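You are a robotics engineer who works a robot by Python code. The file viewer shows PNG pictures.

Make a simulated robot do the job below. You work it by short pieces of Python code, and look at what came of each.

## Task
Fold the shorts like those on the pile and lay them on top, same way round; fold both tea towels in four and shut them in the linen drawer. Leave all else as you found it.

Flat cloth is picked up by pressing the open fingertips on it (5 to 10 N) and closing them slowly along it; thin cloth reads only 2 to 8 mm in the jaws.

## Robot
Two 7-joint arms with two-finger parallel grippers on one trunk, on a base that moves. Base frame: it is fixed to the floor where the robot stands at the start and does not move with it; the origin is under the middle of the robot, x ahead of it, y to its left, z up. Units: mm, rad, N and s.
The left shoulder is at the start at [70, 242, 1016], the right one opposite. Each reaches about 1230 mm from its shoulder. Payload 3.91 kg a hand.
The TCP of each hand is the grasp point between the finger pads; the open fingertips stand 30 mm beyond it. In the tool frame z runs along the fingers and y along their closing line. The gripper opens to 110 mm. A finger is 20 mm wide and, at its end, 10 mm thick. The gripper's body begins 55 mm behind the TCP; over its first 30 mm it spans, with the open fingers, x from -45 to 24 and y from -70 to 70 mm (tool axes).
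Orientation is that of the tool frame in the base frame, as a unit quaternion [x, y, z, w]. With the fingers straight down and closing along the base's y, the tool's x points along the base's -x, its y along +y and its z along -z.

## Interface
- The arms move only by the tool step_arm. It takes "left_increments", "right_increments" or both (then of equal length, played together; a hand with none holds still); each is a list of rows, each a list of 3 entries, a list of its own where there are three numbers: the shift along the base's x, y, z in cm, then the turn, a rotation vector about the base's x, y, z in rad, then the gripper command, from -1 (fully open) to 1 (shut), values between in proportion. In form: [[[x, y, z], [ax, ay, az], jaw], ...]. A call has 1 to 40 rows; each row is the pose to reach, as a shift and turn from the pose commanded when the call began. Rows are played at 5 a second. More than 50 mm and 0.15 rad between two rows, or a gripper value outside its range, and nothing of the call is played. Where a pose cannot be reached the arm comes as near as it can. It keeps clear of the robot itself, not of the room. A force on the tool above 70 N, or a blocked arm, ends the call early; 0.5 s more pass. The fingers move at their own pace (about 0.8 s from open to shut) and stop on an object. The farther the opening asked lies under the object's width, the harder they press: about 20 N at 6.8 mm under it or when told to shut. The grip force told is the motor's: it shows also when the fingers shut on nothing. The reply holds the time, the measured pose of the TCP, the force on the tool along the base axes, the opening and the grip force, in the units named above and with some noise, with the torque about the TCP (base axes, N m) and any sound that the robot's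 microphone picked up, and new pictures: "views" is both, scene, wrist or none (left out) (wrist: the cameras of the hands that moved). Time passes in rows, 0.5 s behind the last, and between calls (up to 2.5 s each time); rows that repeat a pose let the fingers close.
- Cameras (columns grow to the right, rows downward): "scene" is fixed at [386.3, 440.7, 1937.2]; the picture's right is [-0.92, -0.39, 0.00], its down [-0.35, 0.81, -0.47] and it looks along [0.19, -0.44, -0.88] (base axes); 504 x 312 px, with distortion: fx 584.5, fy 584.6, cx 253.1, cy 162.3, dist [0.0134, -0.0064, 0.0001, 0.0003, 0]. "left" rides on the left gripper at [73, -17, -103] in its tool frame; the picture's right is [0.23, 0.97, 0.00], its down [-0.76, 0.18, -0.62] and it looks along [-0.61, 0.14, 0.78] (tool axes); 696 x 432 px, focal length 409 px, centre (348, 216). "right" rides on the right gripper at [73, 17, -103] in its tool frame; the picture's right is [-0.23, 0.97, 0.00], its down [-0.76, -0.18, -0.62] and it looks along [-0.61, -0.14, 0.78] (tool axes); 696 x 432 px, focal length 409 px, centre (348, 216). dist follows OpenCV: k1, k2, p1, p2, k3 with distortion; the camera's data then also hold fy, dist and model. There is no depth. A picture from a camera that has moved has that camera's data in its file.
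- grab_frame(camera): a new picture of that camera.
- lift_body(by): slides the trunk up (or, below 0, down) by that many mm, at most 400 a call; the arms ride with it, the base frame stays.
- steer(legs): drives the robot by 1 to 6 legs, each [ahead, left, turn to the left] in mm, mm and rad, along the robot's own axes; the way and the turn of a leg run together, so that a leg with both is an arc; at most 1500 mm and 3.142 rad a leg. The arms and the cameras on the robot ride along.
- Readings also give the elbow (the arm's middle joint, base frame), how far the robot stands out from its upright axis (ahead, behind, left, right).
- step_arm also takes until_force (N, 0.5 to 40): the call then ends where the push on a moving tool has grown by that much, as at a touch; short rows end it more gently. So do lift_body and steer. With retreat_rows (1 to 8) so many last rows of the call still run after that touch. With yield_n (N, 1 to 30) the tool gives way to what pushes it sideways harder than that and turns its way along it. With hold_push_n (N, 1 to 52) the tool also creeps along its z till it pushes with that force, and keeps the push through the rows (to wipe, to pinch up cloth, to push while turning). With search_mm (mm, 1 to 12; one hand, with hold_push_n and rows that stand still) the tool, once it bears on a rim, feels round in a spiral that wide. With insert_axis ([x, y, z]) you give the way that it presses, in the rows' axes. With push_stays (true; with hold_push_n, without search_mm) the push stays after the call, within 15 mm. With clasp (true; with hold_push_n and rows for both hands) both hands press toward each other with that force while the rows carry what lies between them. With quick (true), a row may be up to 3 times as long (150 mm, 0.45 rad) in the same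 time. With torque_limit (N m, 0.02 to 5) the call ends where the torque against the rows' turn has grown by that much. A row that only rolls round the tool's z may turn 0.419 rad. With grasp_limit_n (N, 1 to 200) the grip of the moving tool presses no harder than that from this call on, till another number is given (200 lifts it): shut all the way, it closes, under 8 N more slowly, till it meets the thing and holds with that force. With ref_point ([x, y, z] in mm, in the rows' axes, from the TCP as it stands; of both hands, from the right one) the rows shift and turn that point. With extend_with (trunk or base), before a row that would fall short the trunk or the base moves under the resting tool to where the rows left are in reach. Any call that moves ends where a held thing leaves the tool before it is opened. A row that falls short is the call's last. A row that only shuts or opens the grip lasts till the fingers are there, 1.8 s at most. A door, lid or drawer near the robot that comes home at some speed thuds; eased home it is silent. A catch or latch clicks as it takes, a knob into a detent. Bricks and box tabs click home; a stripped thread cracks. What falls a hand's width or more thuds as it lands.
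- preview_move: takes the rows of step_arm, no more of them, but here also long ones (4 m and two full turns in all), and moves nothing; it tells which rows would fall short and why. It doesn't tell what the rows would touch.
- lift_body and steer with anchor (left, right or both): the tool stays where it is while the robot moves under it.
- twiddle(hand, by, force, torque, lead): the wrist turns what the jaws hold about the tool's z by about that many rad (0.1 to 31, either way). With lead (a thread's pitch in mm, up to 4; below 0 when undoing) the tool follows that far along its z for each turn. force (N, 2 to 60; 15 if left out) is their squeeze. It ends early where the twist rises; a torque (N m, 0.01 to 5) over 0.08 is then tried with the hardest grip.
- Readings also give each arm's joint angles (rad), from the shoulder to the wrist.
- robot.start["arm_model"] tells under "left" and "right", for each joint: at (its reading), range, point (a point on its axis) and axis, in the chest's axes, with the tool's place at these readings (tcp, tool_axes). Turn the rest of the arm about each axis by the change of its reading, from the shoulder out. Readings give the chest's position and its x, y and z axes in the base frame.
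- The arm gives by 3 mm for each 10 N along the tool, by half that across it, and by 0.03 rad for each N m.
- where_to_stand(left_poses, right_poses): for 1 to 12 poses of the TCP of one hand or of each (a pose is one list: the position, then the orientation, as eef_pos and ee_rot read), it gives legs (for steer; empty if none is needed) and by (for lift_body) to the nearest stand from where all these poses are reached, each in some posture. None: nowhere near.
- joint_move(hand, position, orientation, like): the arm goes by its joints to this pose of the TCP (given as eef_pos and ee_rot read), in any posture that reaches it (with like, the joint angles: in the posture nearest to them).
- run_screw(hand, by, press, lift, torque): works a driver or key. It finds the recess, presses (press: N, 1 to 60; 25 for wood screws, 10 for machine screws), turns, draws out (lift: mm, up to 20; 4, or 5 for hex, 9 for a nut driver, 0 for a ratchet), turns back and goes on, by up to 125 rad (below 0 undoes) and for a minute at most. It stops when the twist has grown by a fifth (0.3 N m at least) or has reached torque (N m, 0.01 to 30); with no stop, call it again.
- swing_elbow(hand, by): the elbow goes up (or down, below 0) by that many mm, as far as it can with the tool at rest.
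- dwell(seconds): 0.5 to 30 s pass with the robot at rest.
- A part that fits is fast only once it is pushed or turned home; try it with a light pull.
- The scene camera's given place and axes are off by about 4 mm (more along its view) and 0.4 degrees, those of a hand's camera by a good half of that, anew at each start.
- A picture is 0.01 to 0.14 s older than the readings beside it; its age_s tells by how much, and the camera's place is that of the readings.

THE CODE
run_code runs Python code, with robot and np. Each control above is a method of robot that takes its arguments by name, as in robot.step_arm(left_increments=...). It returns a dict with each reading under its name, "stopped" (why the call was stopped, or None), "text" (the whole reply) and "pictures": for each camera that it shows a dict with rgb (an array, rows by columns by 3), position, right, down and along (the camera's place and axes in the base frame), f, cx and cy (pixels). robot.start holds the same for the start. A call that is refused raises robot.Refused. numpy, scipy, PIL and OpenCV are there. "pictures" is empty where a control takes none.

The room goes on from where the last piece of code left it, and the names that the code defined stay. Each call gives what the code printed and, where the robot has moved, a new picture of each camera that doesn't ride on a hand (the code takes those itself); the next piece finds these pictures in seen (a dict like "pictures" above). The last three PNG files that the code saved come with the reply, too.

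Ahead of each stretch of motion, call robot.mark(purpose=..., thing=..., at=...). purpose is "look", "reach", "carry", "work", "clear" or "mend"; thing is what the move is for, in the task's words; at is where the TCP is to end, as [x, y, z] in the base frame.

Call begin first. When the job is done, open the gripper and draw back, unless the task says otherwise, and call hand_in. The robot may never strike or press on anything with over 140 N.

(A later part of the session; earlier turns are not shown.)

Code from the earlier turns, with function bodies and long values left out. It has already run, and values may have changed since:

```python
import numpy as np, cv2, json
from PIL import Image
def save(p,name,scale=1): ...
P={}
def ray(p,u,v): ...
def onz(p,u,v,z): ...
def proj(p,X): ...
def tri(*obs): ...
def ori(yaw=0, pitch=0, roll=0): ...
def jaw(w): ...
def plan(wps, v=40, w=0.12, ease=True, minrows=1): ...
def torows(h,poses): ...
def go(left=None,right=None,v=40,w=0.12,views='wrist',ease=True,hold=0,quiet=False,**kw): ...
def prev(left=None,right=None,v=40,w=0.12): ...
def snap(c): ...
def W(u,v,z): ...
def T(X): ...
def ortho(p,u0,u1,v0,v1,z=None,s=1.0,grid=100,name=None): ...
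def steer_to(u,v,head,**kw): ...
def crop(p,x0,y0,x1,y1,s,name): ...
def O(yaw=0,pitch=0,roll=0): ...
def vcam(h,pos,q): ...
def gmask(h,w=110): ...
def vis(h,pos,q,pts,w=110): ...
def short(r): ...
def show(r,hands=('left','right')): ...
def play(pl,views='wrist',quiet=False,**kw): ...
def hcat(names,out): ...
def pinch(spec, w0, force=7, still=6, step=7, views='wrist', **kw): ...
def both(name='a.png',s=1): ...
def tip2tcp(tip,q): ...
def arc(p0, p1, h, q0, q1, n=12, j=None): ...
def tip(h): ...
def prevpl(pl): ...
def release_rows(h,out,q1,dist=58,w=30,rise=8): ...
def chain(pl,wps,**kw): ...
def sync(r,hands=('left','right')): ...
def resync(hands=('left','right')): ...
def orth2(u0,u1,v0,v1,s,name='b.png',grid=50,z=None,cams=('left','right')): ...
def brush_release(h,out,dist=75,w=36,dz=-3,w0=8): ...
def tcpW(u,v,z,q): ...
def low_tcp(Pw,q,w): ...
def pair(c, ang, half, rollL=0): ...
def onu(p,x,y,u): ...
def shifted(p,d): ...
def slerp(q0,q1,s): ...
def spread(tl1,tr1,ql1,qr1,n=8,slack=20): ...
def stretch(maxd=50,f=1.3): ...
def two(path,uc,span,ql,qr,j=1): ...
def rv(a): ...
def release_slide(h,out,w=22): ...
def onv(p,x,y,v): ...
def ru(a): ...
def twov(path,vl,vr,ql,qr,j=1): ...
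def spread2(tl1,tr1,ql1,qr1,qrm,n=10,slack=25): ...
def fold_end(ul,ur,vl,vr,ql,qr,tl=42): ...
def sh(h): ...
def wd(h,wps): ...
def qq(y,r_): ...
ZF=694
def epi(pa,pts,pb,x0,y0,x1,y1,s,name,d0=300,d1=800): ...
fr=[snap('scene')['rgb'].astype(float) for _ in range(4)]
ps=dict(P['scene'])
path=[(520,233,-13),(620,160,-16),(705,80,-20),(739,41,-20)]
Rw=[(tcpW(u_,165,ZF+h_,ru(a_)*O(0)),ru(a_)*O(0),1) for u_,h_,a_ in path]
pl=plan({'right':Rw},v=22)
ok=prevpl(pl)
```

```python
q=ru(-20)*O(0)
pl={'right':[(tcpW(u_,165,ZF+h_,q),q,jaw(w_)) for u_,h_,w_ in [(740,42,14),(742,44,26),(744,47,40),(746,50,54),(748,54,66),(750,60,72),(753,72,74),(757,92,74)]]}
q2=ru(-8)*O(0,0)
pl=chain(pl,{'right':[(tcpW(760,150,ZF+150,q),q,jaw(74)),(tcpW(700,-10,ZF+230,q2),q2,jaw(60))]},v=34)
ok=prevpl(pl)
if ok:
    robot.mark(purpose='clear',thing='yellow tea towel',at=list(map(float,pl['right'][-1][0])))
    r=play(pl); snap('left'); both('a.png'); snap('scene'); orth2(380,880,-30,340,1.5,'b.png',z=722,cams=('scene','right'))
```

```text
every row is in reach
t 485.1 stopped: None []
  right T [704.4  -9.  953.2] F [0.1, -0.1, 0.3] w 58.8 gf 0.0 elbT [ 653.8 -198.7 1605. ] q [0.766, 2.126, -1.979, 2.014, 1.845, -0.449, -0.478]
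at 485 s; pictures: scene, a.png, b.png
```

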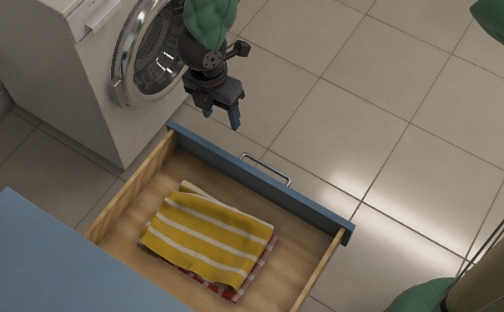

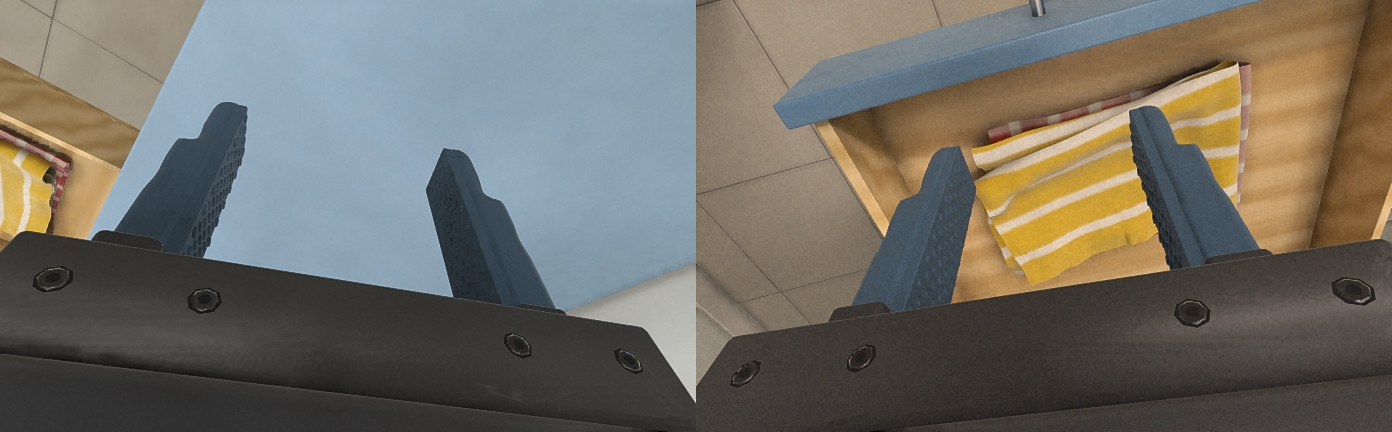

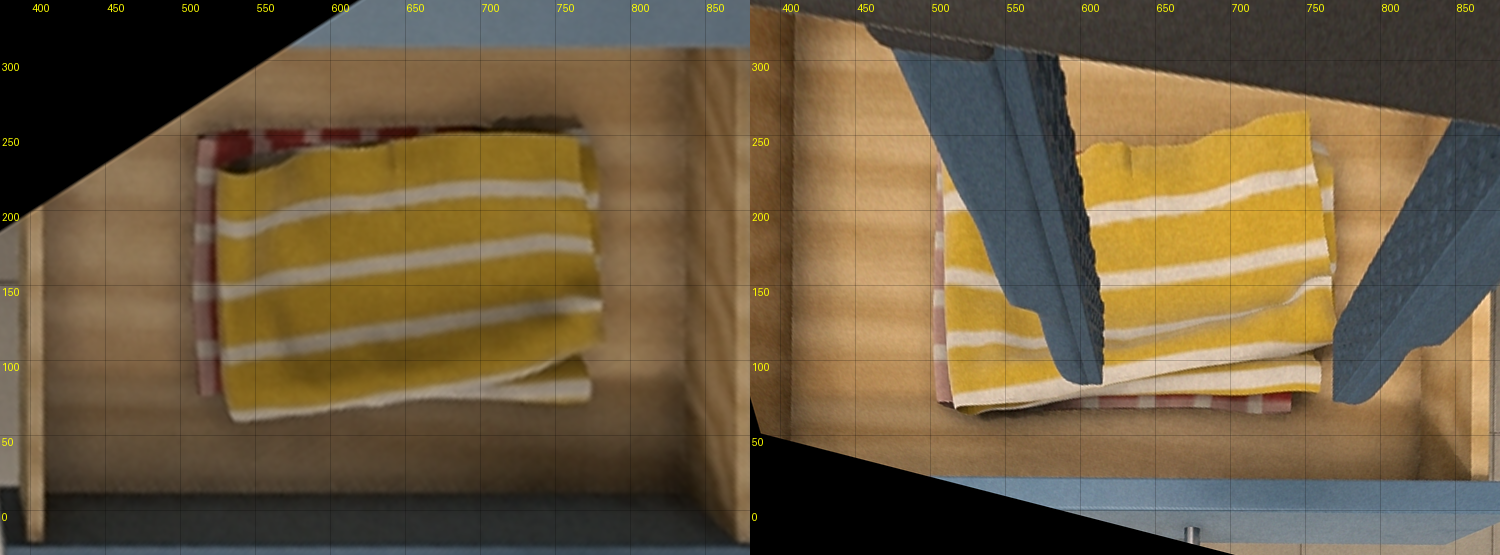

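```python
fr=[snap('scene')['rgb'].astype(float) for _ in range(4)]
ps=dict(P['scene']); ps['rgb']=np.mean(fr,0).astype(np.uint8); pR=snap('right'); pL=snap('left')
crop(ps,125,165,290,312,7,'a.png'); crop(pR,250,40,580,300,4,'b.png'); crop(pL,0,110,110,250,7,'c.png')
```

```text
at 485 s; pictures: a.png, b.png, c.png
```

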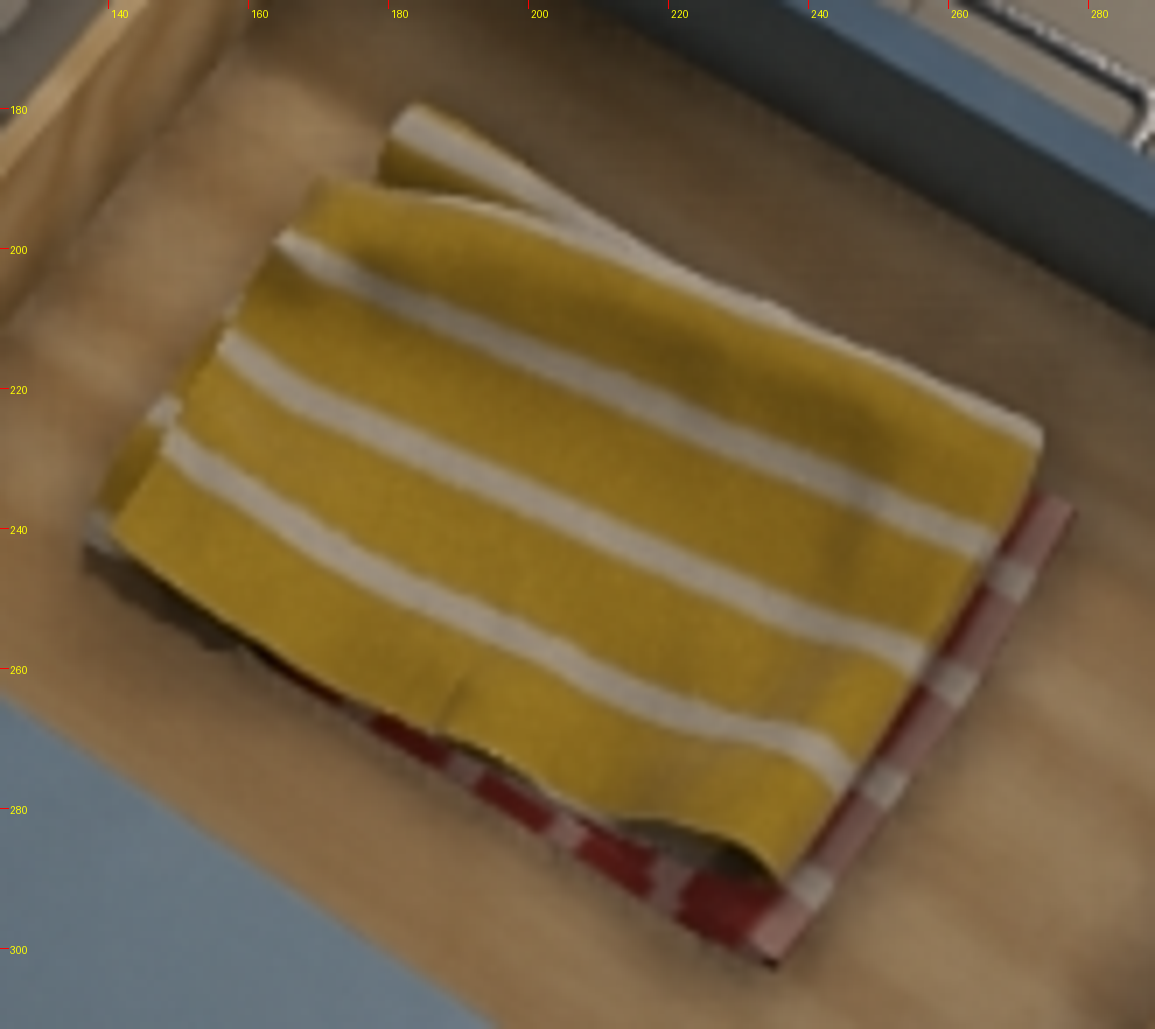

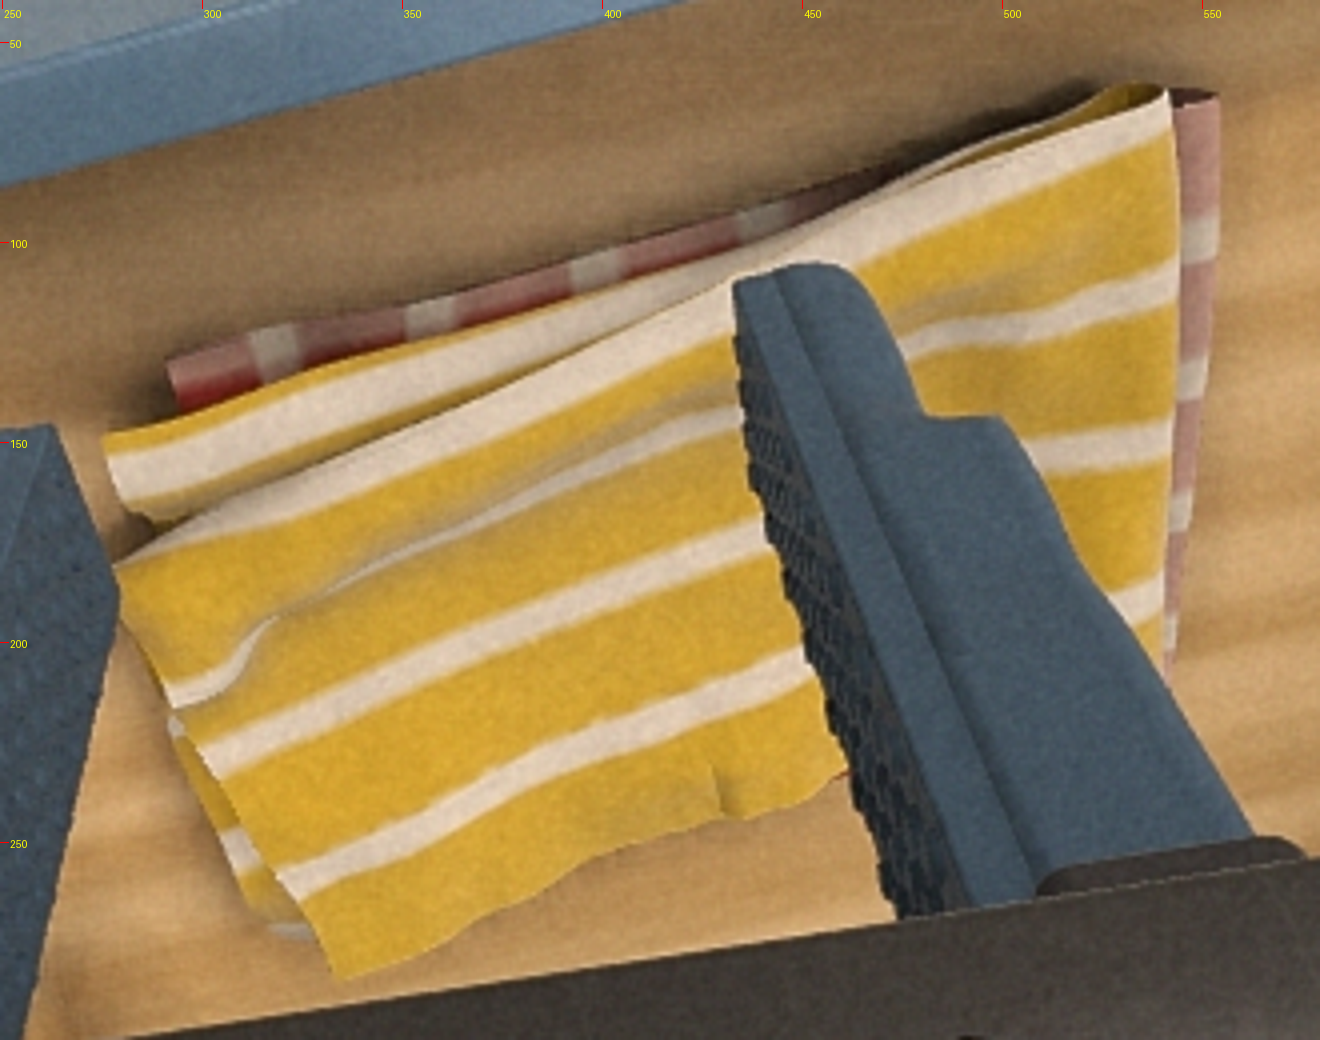

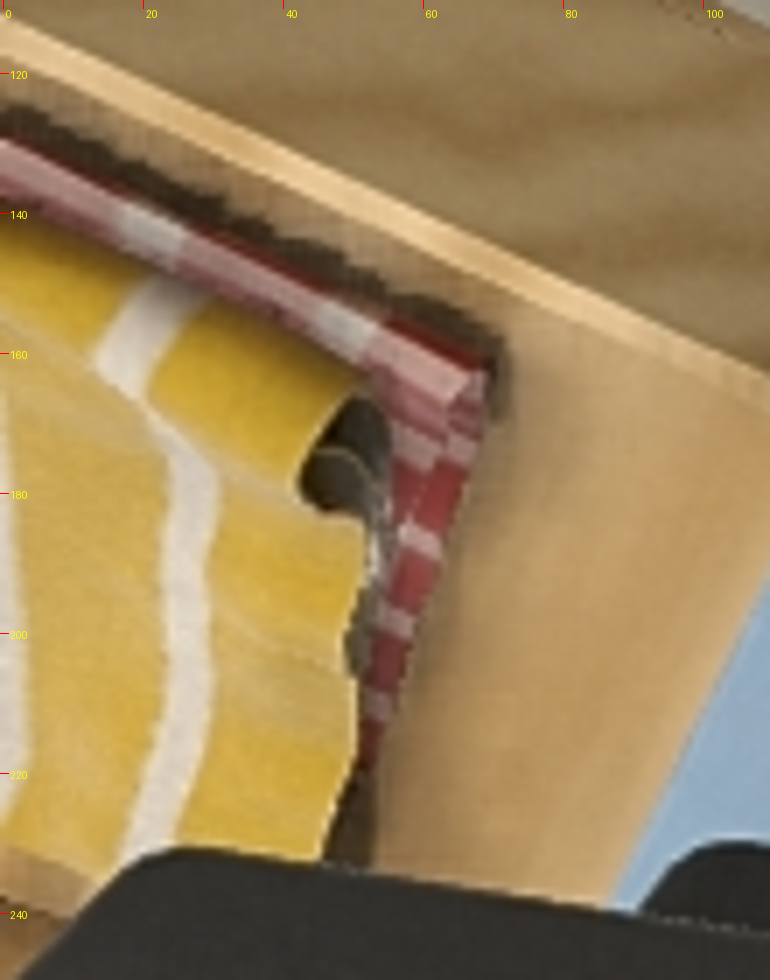

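```python
for nm,a,b in [('upper near',(170.5,189.5),(278.5,181)),('stripe3 end',(164.5,198),(292.5,213)),('stripe2 end',(156.5,213),(302,230)),('stripe1 end',(148,227),(321,260)),('upper far',(140,241),(334,284)),('lower near',(182,180),(276,153)),('fold near',(273.5,227),(541.5,65)),('fold s3',(266,243),(544,110))]:
    X,e=tri((ps,*a),(pR,*b)); print(nm,T(X),np.round(e,1))
X,e=tri((ps,228,283),(pL,43,179)); print('far fold top',T(X),e)
# picture of the table front from the right hand
crop(pR,0,0,696,432,2,'a.png')
print(T(pR['position']))
```

```text
upper near [773.5 112.2 726.2] [7.2 7.2]
stripe3 end [768.3 141.2 740.1] [5.7 5.7]
stripe2 end [768.1 176.  724. ] [5. 5.]
stripe1 end [759.6 215.2 733. ] [5.4 5.4]
upper far [753.9 251.5 736.7] [4.4 4.4]
lower near [764.1  80.4 732.8] [6.4 6.4]
fold near [528.5  65.2 739. ] [3.8 3.8]
fold s3 [523.  106.3 738.9] [3.1 3.1]
far fold top [545.9 226.  734.7] [0.6283042731829294, 0.628304273182864]
[ 701.9  -81.6 1057.1]
at 485 s; pictures: a.png
```

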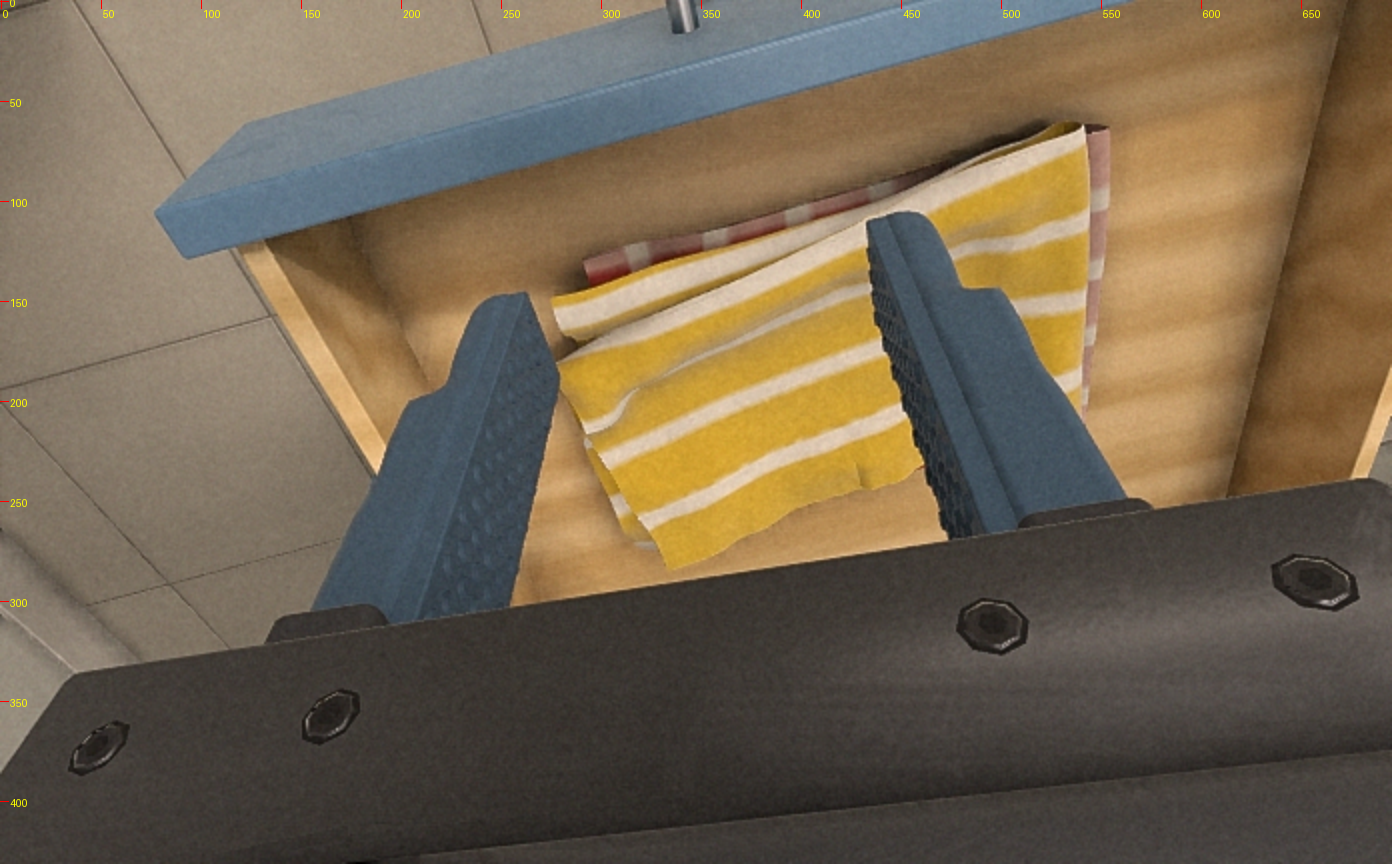

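```python
resync(('right',))
for yw,pt in [(0,62),(-20,62),(-35,60)]:
    qp=O(yw,pt)
    Rw=[(tcpW(660,-75,860,O(yw*0.6,pt*0.6)),O(yw*0.6,pt*0.6),jaw(10)),(tcpW(630,-70,775,qp),qp,1),(tcpW(628,-35,757,qp),qp,1),(tcpW(628,350,757,qp),qp,1)]
    pl=plan({'right':Rw},v=30); print(yw,pt); prevpl(pl)
```

```text
resync right [ 0.4  0.9 -0.5] 0.005
0 62
right hand would fall short: row 8, 9, 10, 11, 12, 13, 14, 15, 16, 17, 18, 19, 20, 21, 22, 23, 24, 25, 26 (row 8: joint 2, 3, 5 at its end (1 is at the shoulder); short by 17.0 mm and 0.07 rad; another posture of the arm reaches the last pose; with extend_with the robot looks for a place from which the rows are in reach)
-20 62
right hand would fall short: row 8, 9, 10, 11, 12, 13, 14, 15, 16, 17, 18, 19, 20, 21, 22, 23, 24, 25, 26 (row 8: joint 2, 3, 5 at its end (1 is at the shoulder); short by 25.0 mm and 0.122 rad; another posture of the arm reaches the last pose; with extend_with the robot looks for a place from which the rows are in reach)
-35 60
every row is in reach
at 485 s; pictures: scene
```

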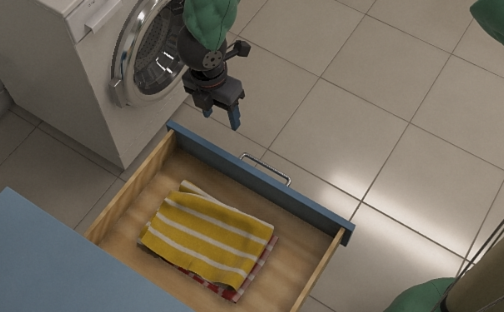

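```python
qp=O(-35,60); qf=O(-3,62)
Rw=[(tcpW(660,-75,860,O(-21,36)),O(-21,36),jaw(10)),(tcpW(630,-72,778,qp),qp,1),(tcpW(628,-42,757,qp),qp,1)]
pl=plan({'right':Rw},v=30,w=0.12)
pl=chain(pl,{'right':[(tcpW(628,40,757,qp),qp,1),(tcpW(628,250,757,qf),qf,1)]},v=17,w=0.08)
ok=prevpl(chain(pl,{'right':[(tcpW(628,360,757,qf),qf,1)]},v=40)); print(len(pl['right']))
if ok:
    robot.mark(purpose='reach',thing='linen drawer',at=list(map(float,Rw[-1][0])))
    pa=plan({'right':Rw},v=30,w=0.12); r=play(pa,views='wrist')
    both('a.png')
```

```text
every row is in reach
33
t 488.8 stopped: None []
  right T [613.  -64.6 771.8] F [0.0, -0.1, 0.6] w 0.0 gf 15.3 elbT [ 698.     5.7 1285. ] q [0.267, 1.351, -2.262, 1.852, 2.251, 1.689, -0.117]
at 489 s; pictures: scene, a.png
```

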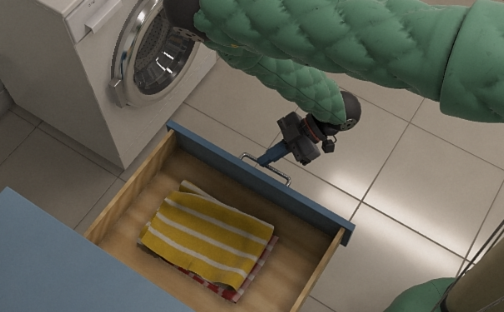

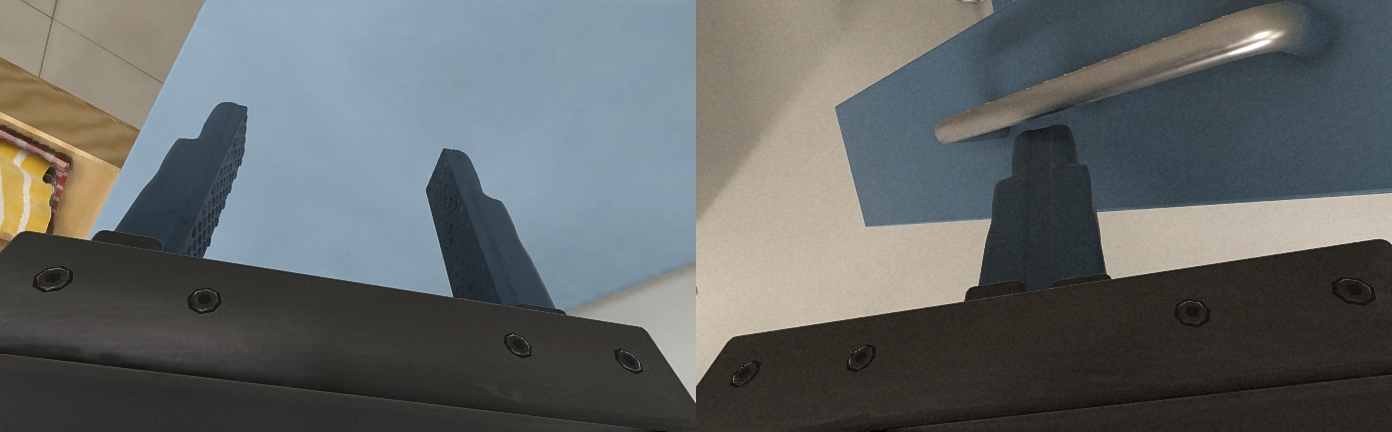

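```python
pl=plan({'right':[(tcpW(628,40,757,qp),qp,1),(tcpW(628,250,757,qf),qf,1)]},v=17,w=0.08)
ok=prevpl(chain(pl,{'right':[(tcpW(628,360,757,qf),qf,1)]},v=40))
if ok:
    robot.mark(purpose='work',thing='linen drawer',at=list(map(float,tcpW(628,335,757,qf))))
    r=play(pl); snap('left'); both('a.png'); crop(snap('scene'),0,100,380,312,3.5,'c.png')
```

```text
every row is in reach
t 493.0 stopped: None []
  right T [627.1 219.1 770.8] F [1.9, -8.1, -0.7] w 0.0 gf 15.6 elbT [ 712.6    9.2 1354. ] q [0.393, 1.489, -1.881, 1.77, 1.827, 1.049, -0.337]
at 493 s; pictures: scene, a.png, c.png
```

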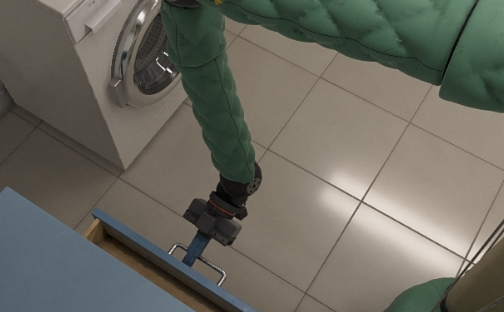

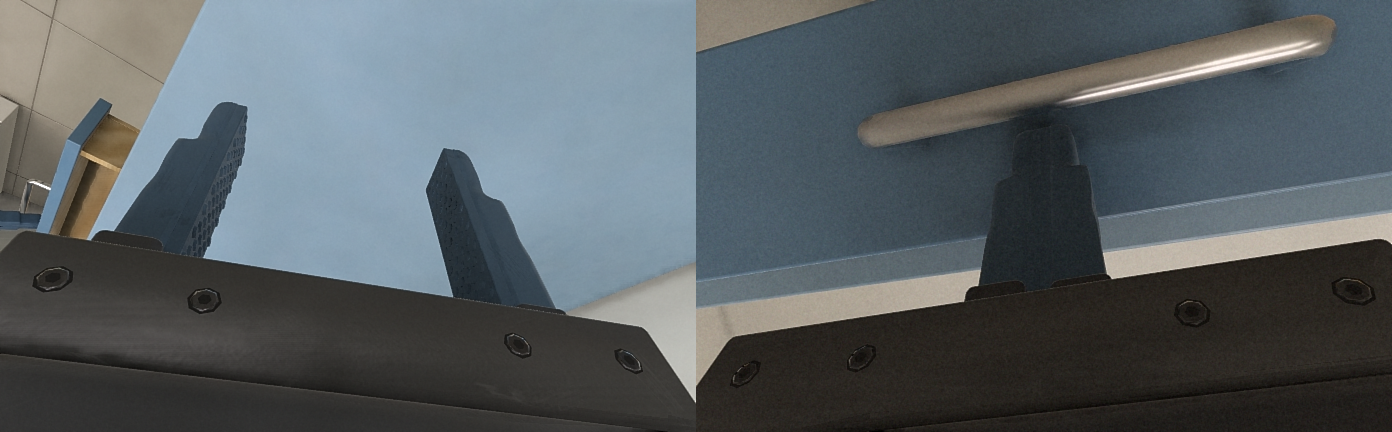

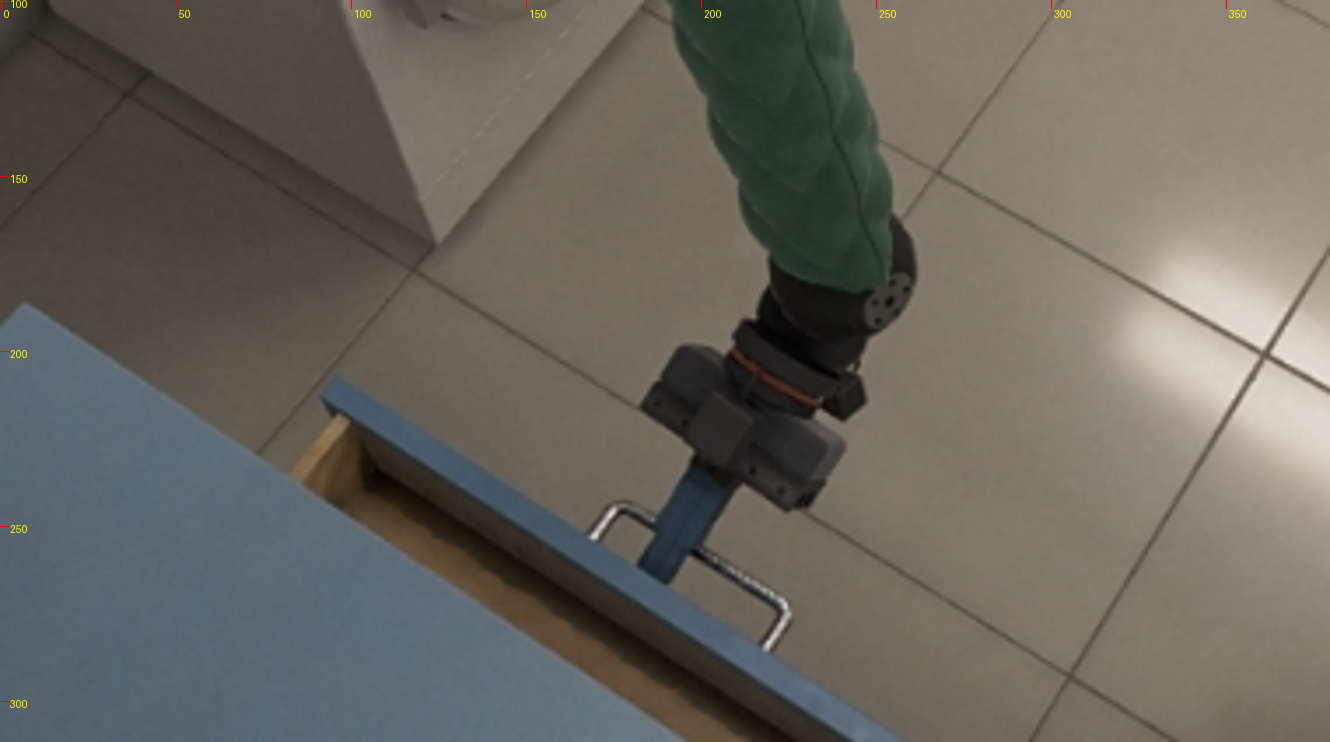

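```python
pl=plan({'right':[(tcpW(628,372,757,qf),qf,1)]},v=5,ease=False)
r=play(pl,until_force=12); print(T(tip('right'))); snap('left'); both('a.png'); crop(snap('scene'),0,100,380,312,3.5,'c.png')
```

```text
t 497.1 stopped: stopped in row 18 (right hand): the force on the tool changed by as much as was asked; the commanded pose now lies on the row's line, as far along as the tool got []
  right T [627.1 293.1 771.6] F [0.7, -5.5, 1.3] w 0.0 gf 15.5 elbT [ 711.1   24.2 1348. ] q [0.518, 1.471, -1.887, 1.745, 1.878, 0.934, -0.358]
   heard : thud
   stopped in row 18 (right hand) : the force on the tool changed by as much as was asked; the commanded pose now lies on the row's line, as far along as the tool got
[628.4 321.  756.8]
at 497 s; pictures: scene, a.png, c.png
```

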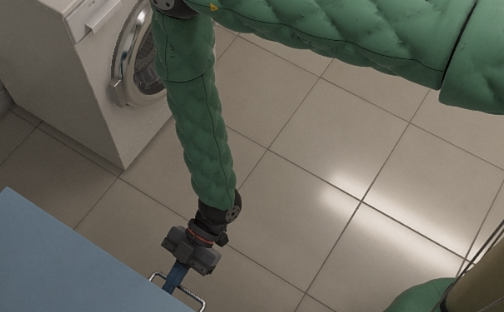

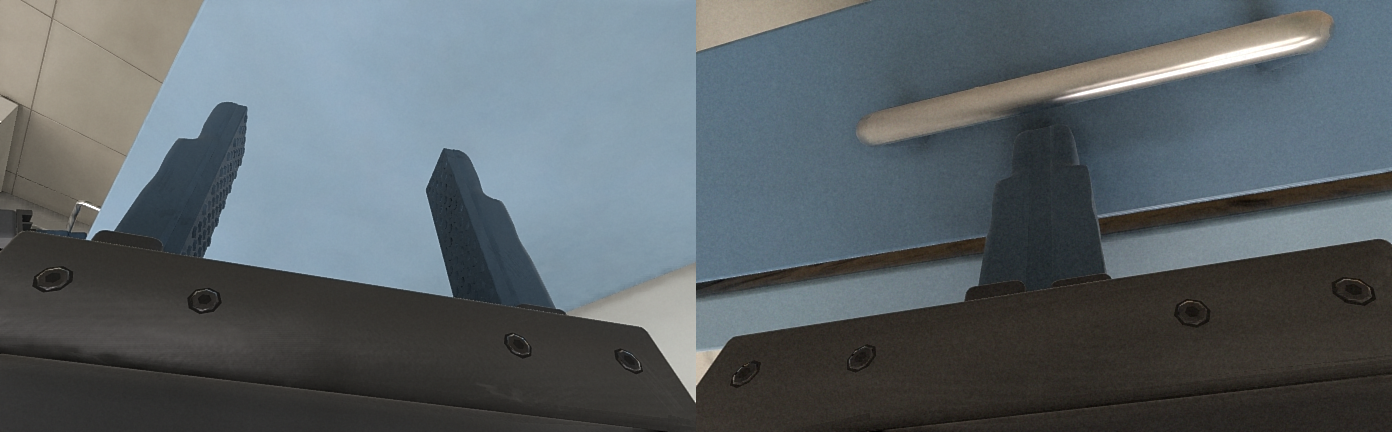

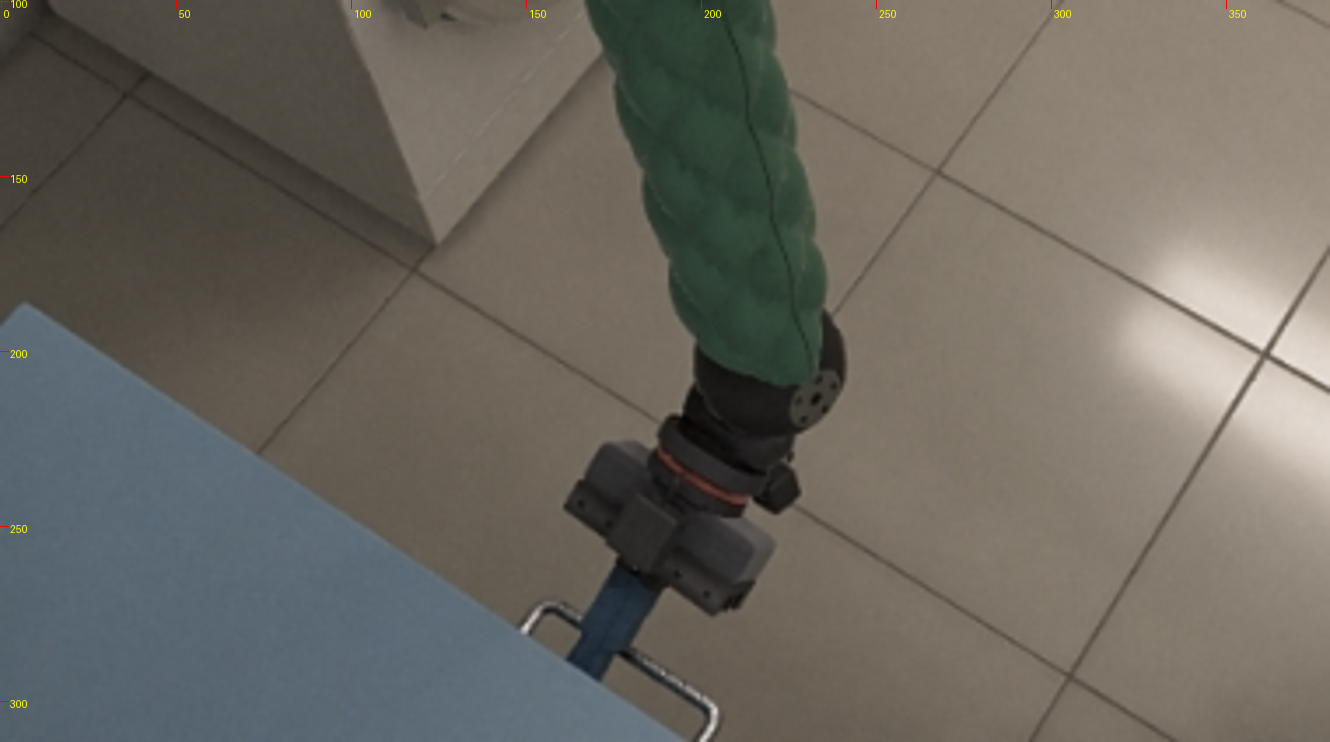

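```python
qz=O(58,42)
Rw=[(tcpW(628,265,765,qf),qf,jaw(20)),(tcpW(630,150,880,qz),qz,-1)]
pl=plan({'right':Rw},v=30,w=0.13); ok=prevpl(pl)
if ok:
    robot.mark(purpose='clear',thing='linen drawer',at=list(map(float,Rw[-1][0])))
    r=play(pl); snap('left'); crop(P['right'],0,0,696,432,2,'a.png'); crop(snap('scene'),0,100,380,312,3.5,'c.png')
```

```text
every row is in reach
t 500.7 stopped: None []
  right T [645.9 138.7 902.2] F [-0.5, 0.8, 0.2] w 110.2 gf 0.0 elbT [ 707.6  -44.4 1534. ] q [0.291, 1.84, -1.642, 1.829, 0.295, 0.658, 0.316]
at 501 s; pictures: scene, a.png, c.png
```

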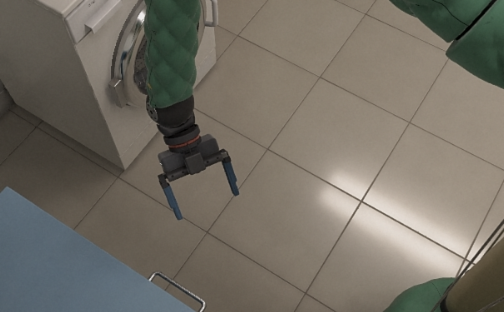

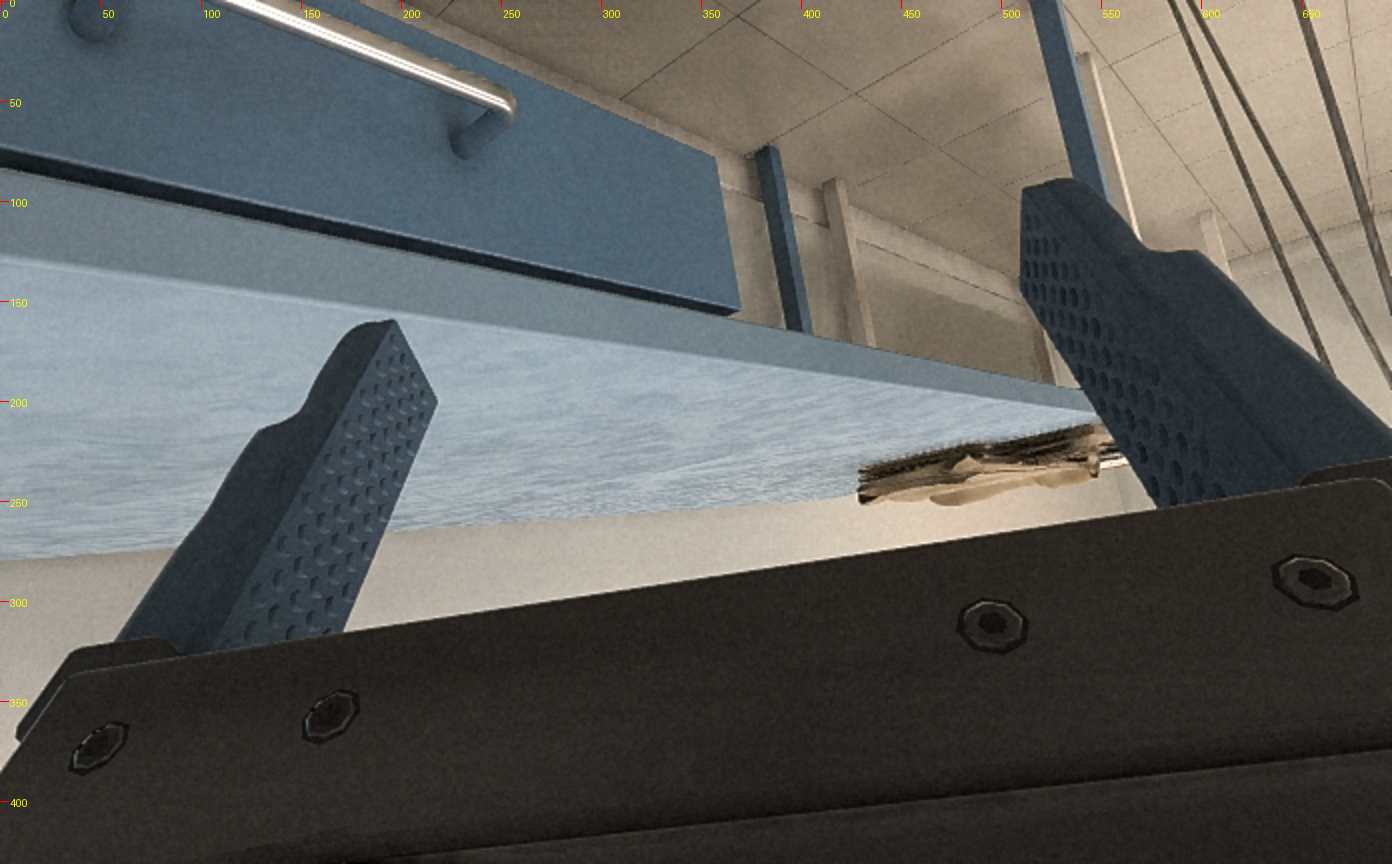

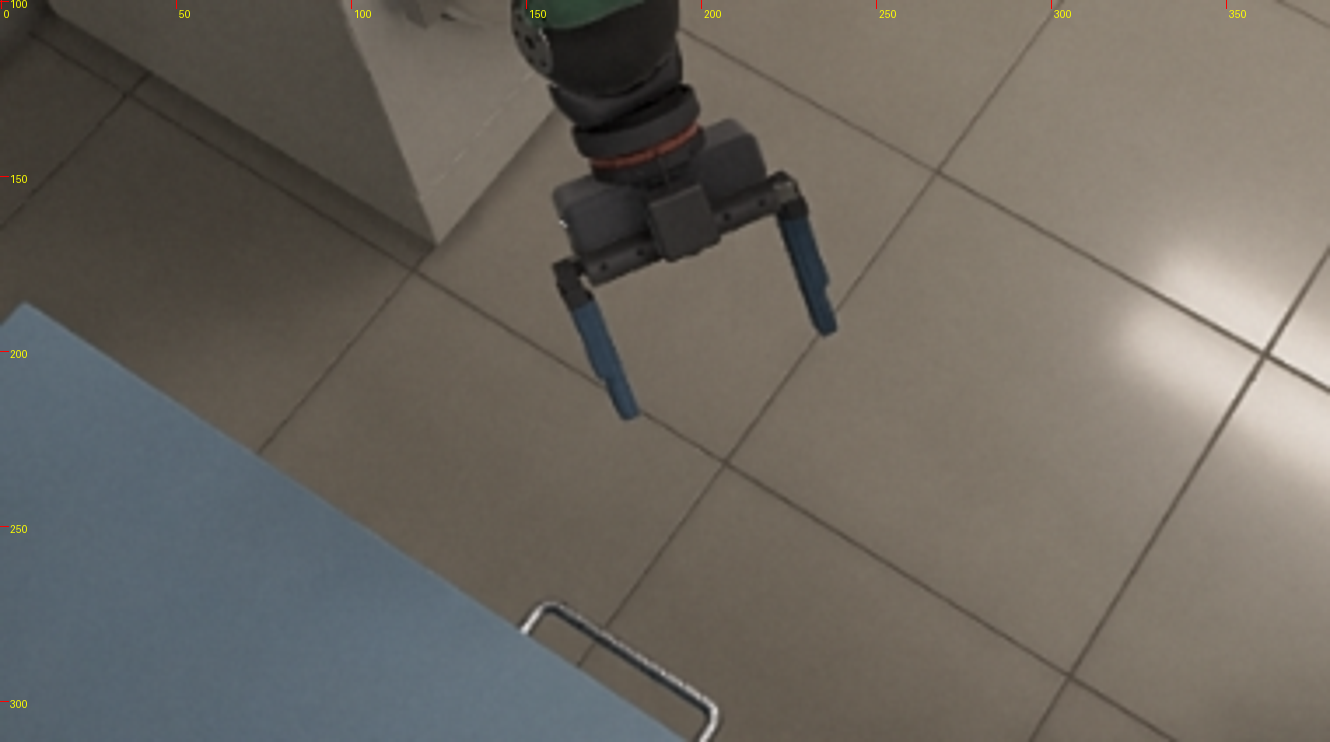

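```python
s0=robot.start['pictures']['scene']['rgb']; s1=snap('scene')['rgb']
Image.fromarray(np.hstack([s0,s1])).resize((1512,468),Image.BICUBIC).save('a.png')
pR=snap('right'); I=Image.fromarray(pR['rgb']).crop((410,190,590,280)).rotate(180).resize((1260,630),Image.BICUBIC); I.save('b.png')
for x,y in [(430,250),(547,238)]: print(onu(pR,x,y,-295))
```

```text
[-295.   657.3  868. ]
[-295.   343.   894.8]
at 501 s; pictures: a.png, b.png
```

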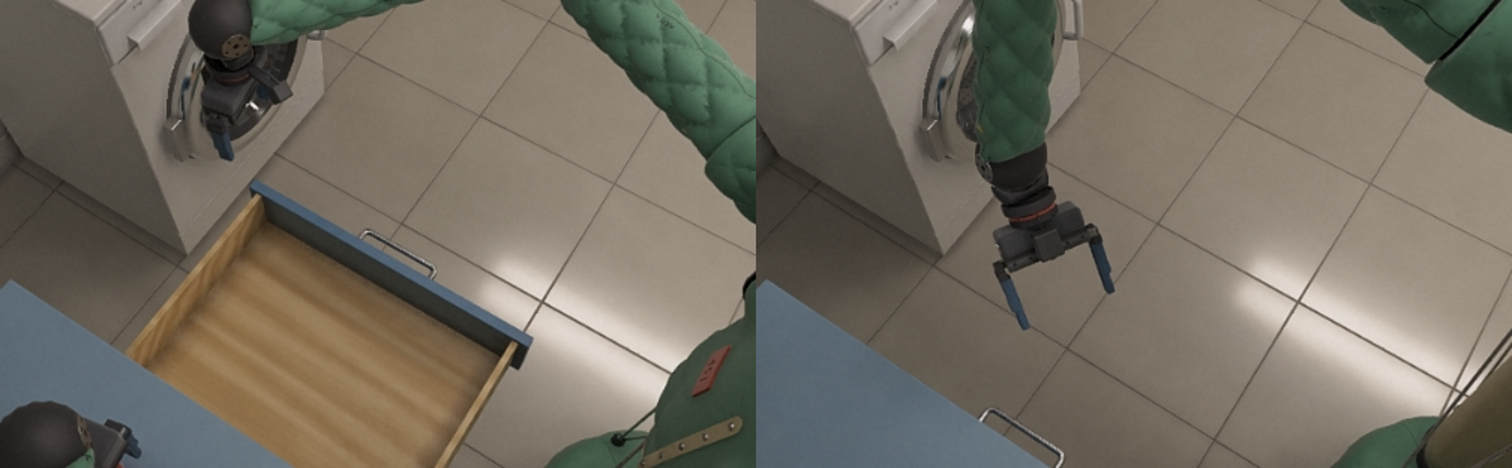

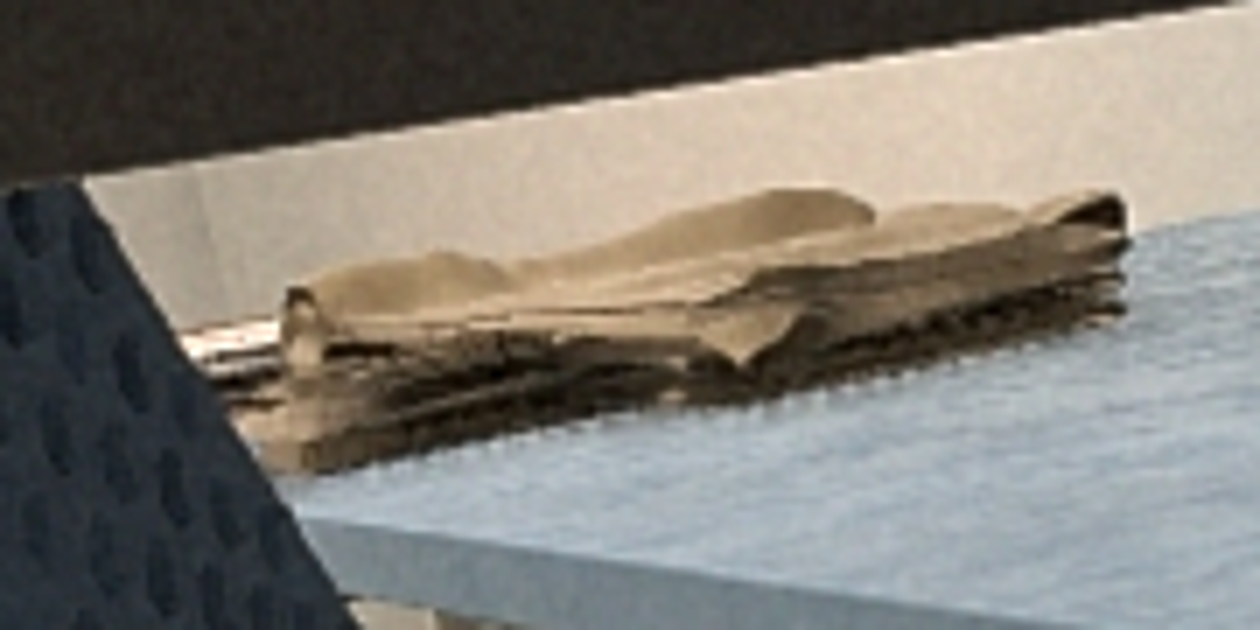

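Request:
hand_in()

```text
Handed in.
```

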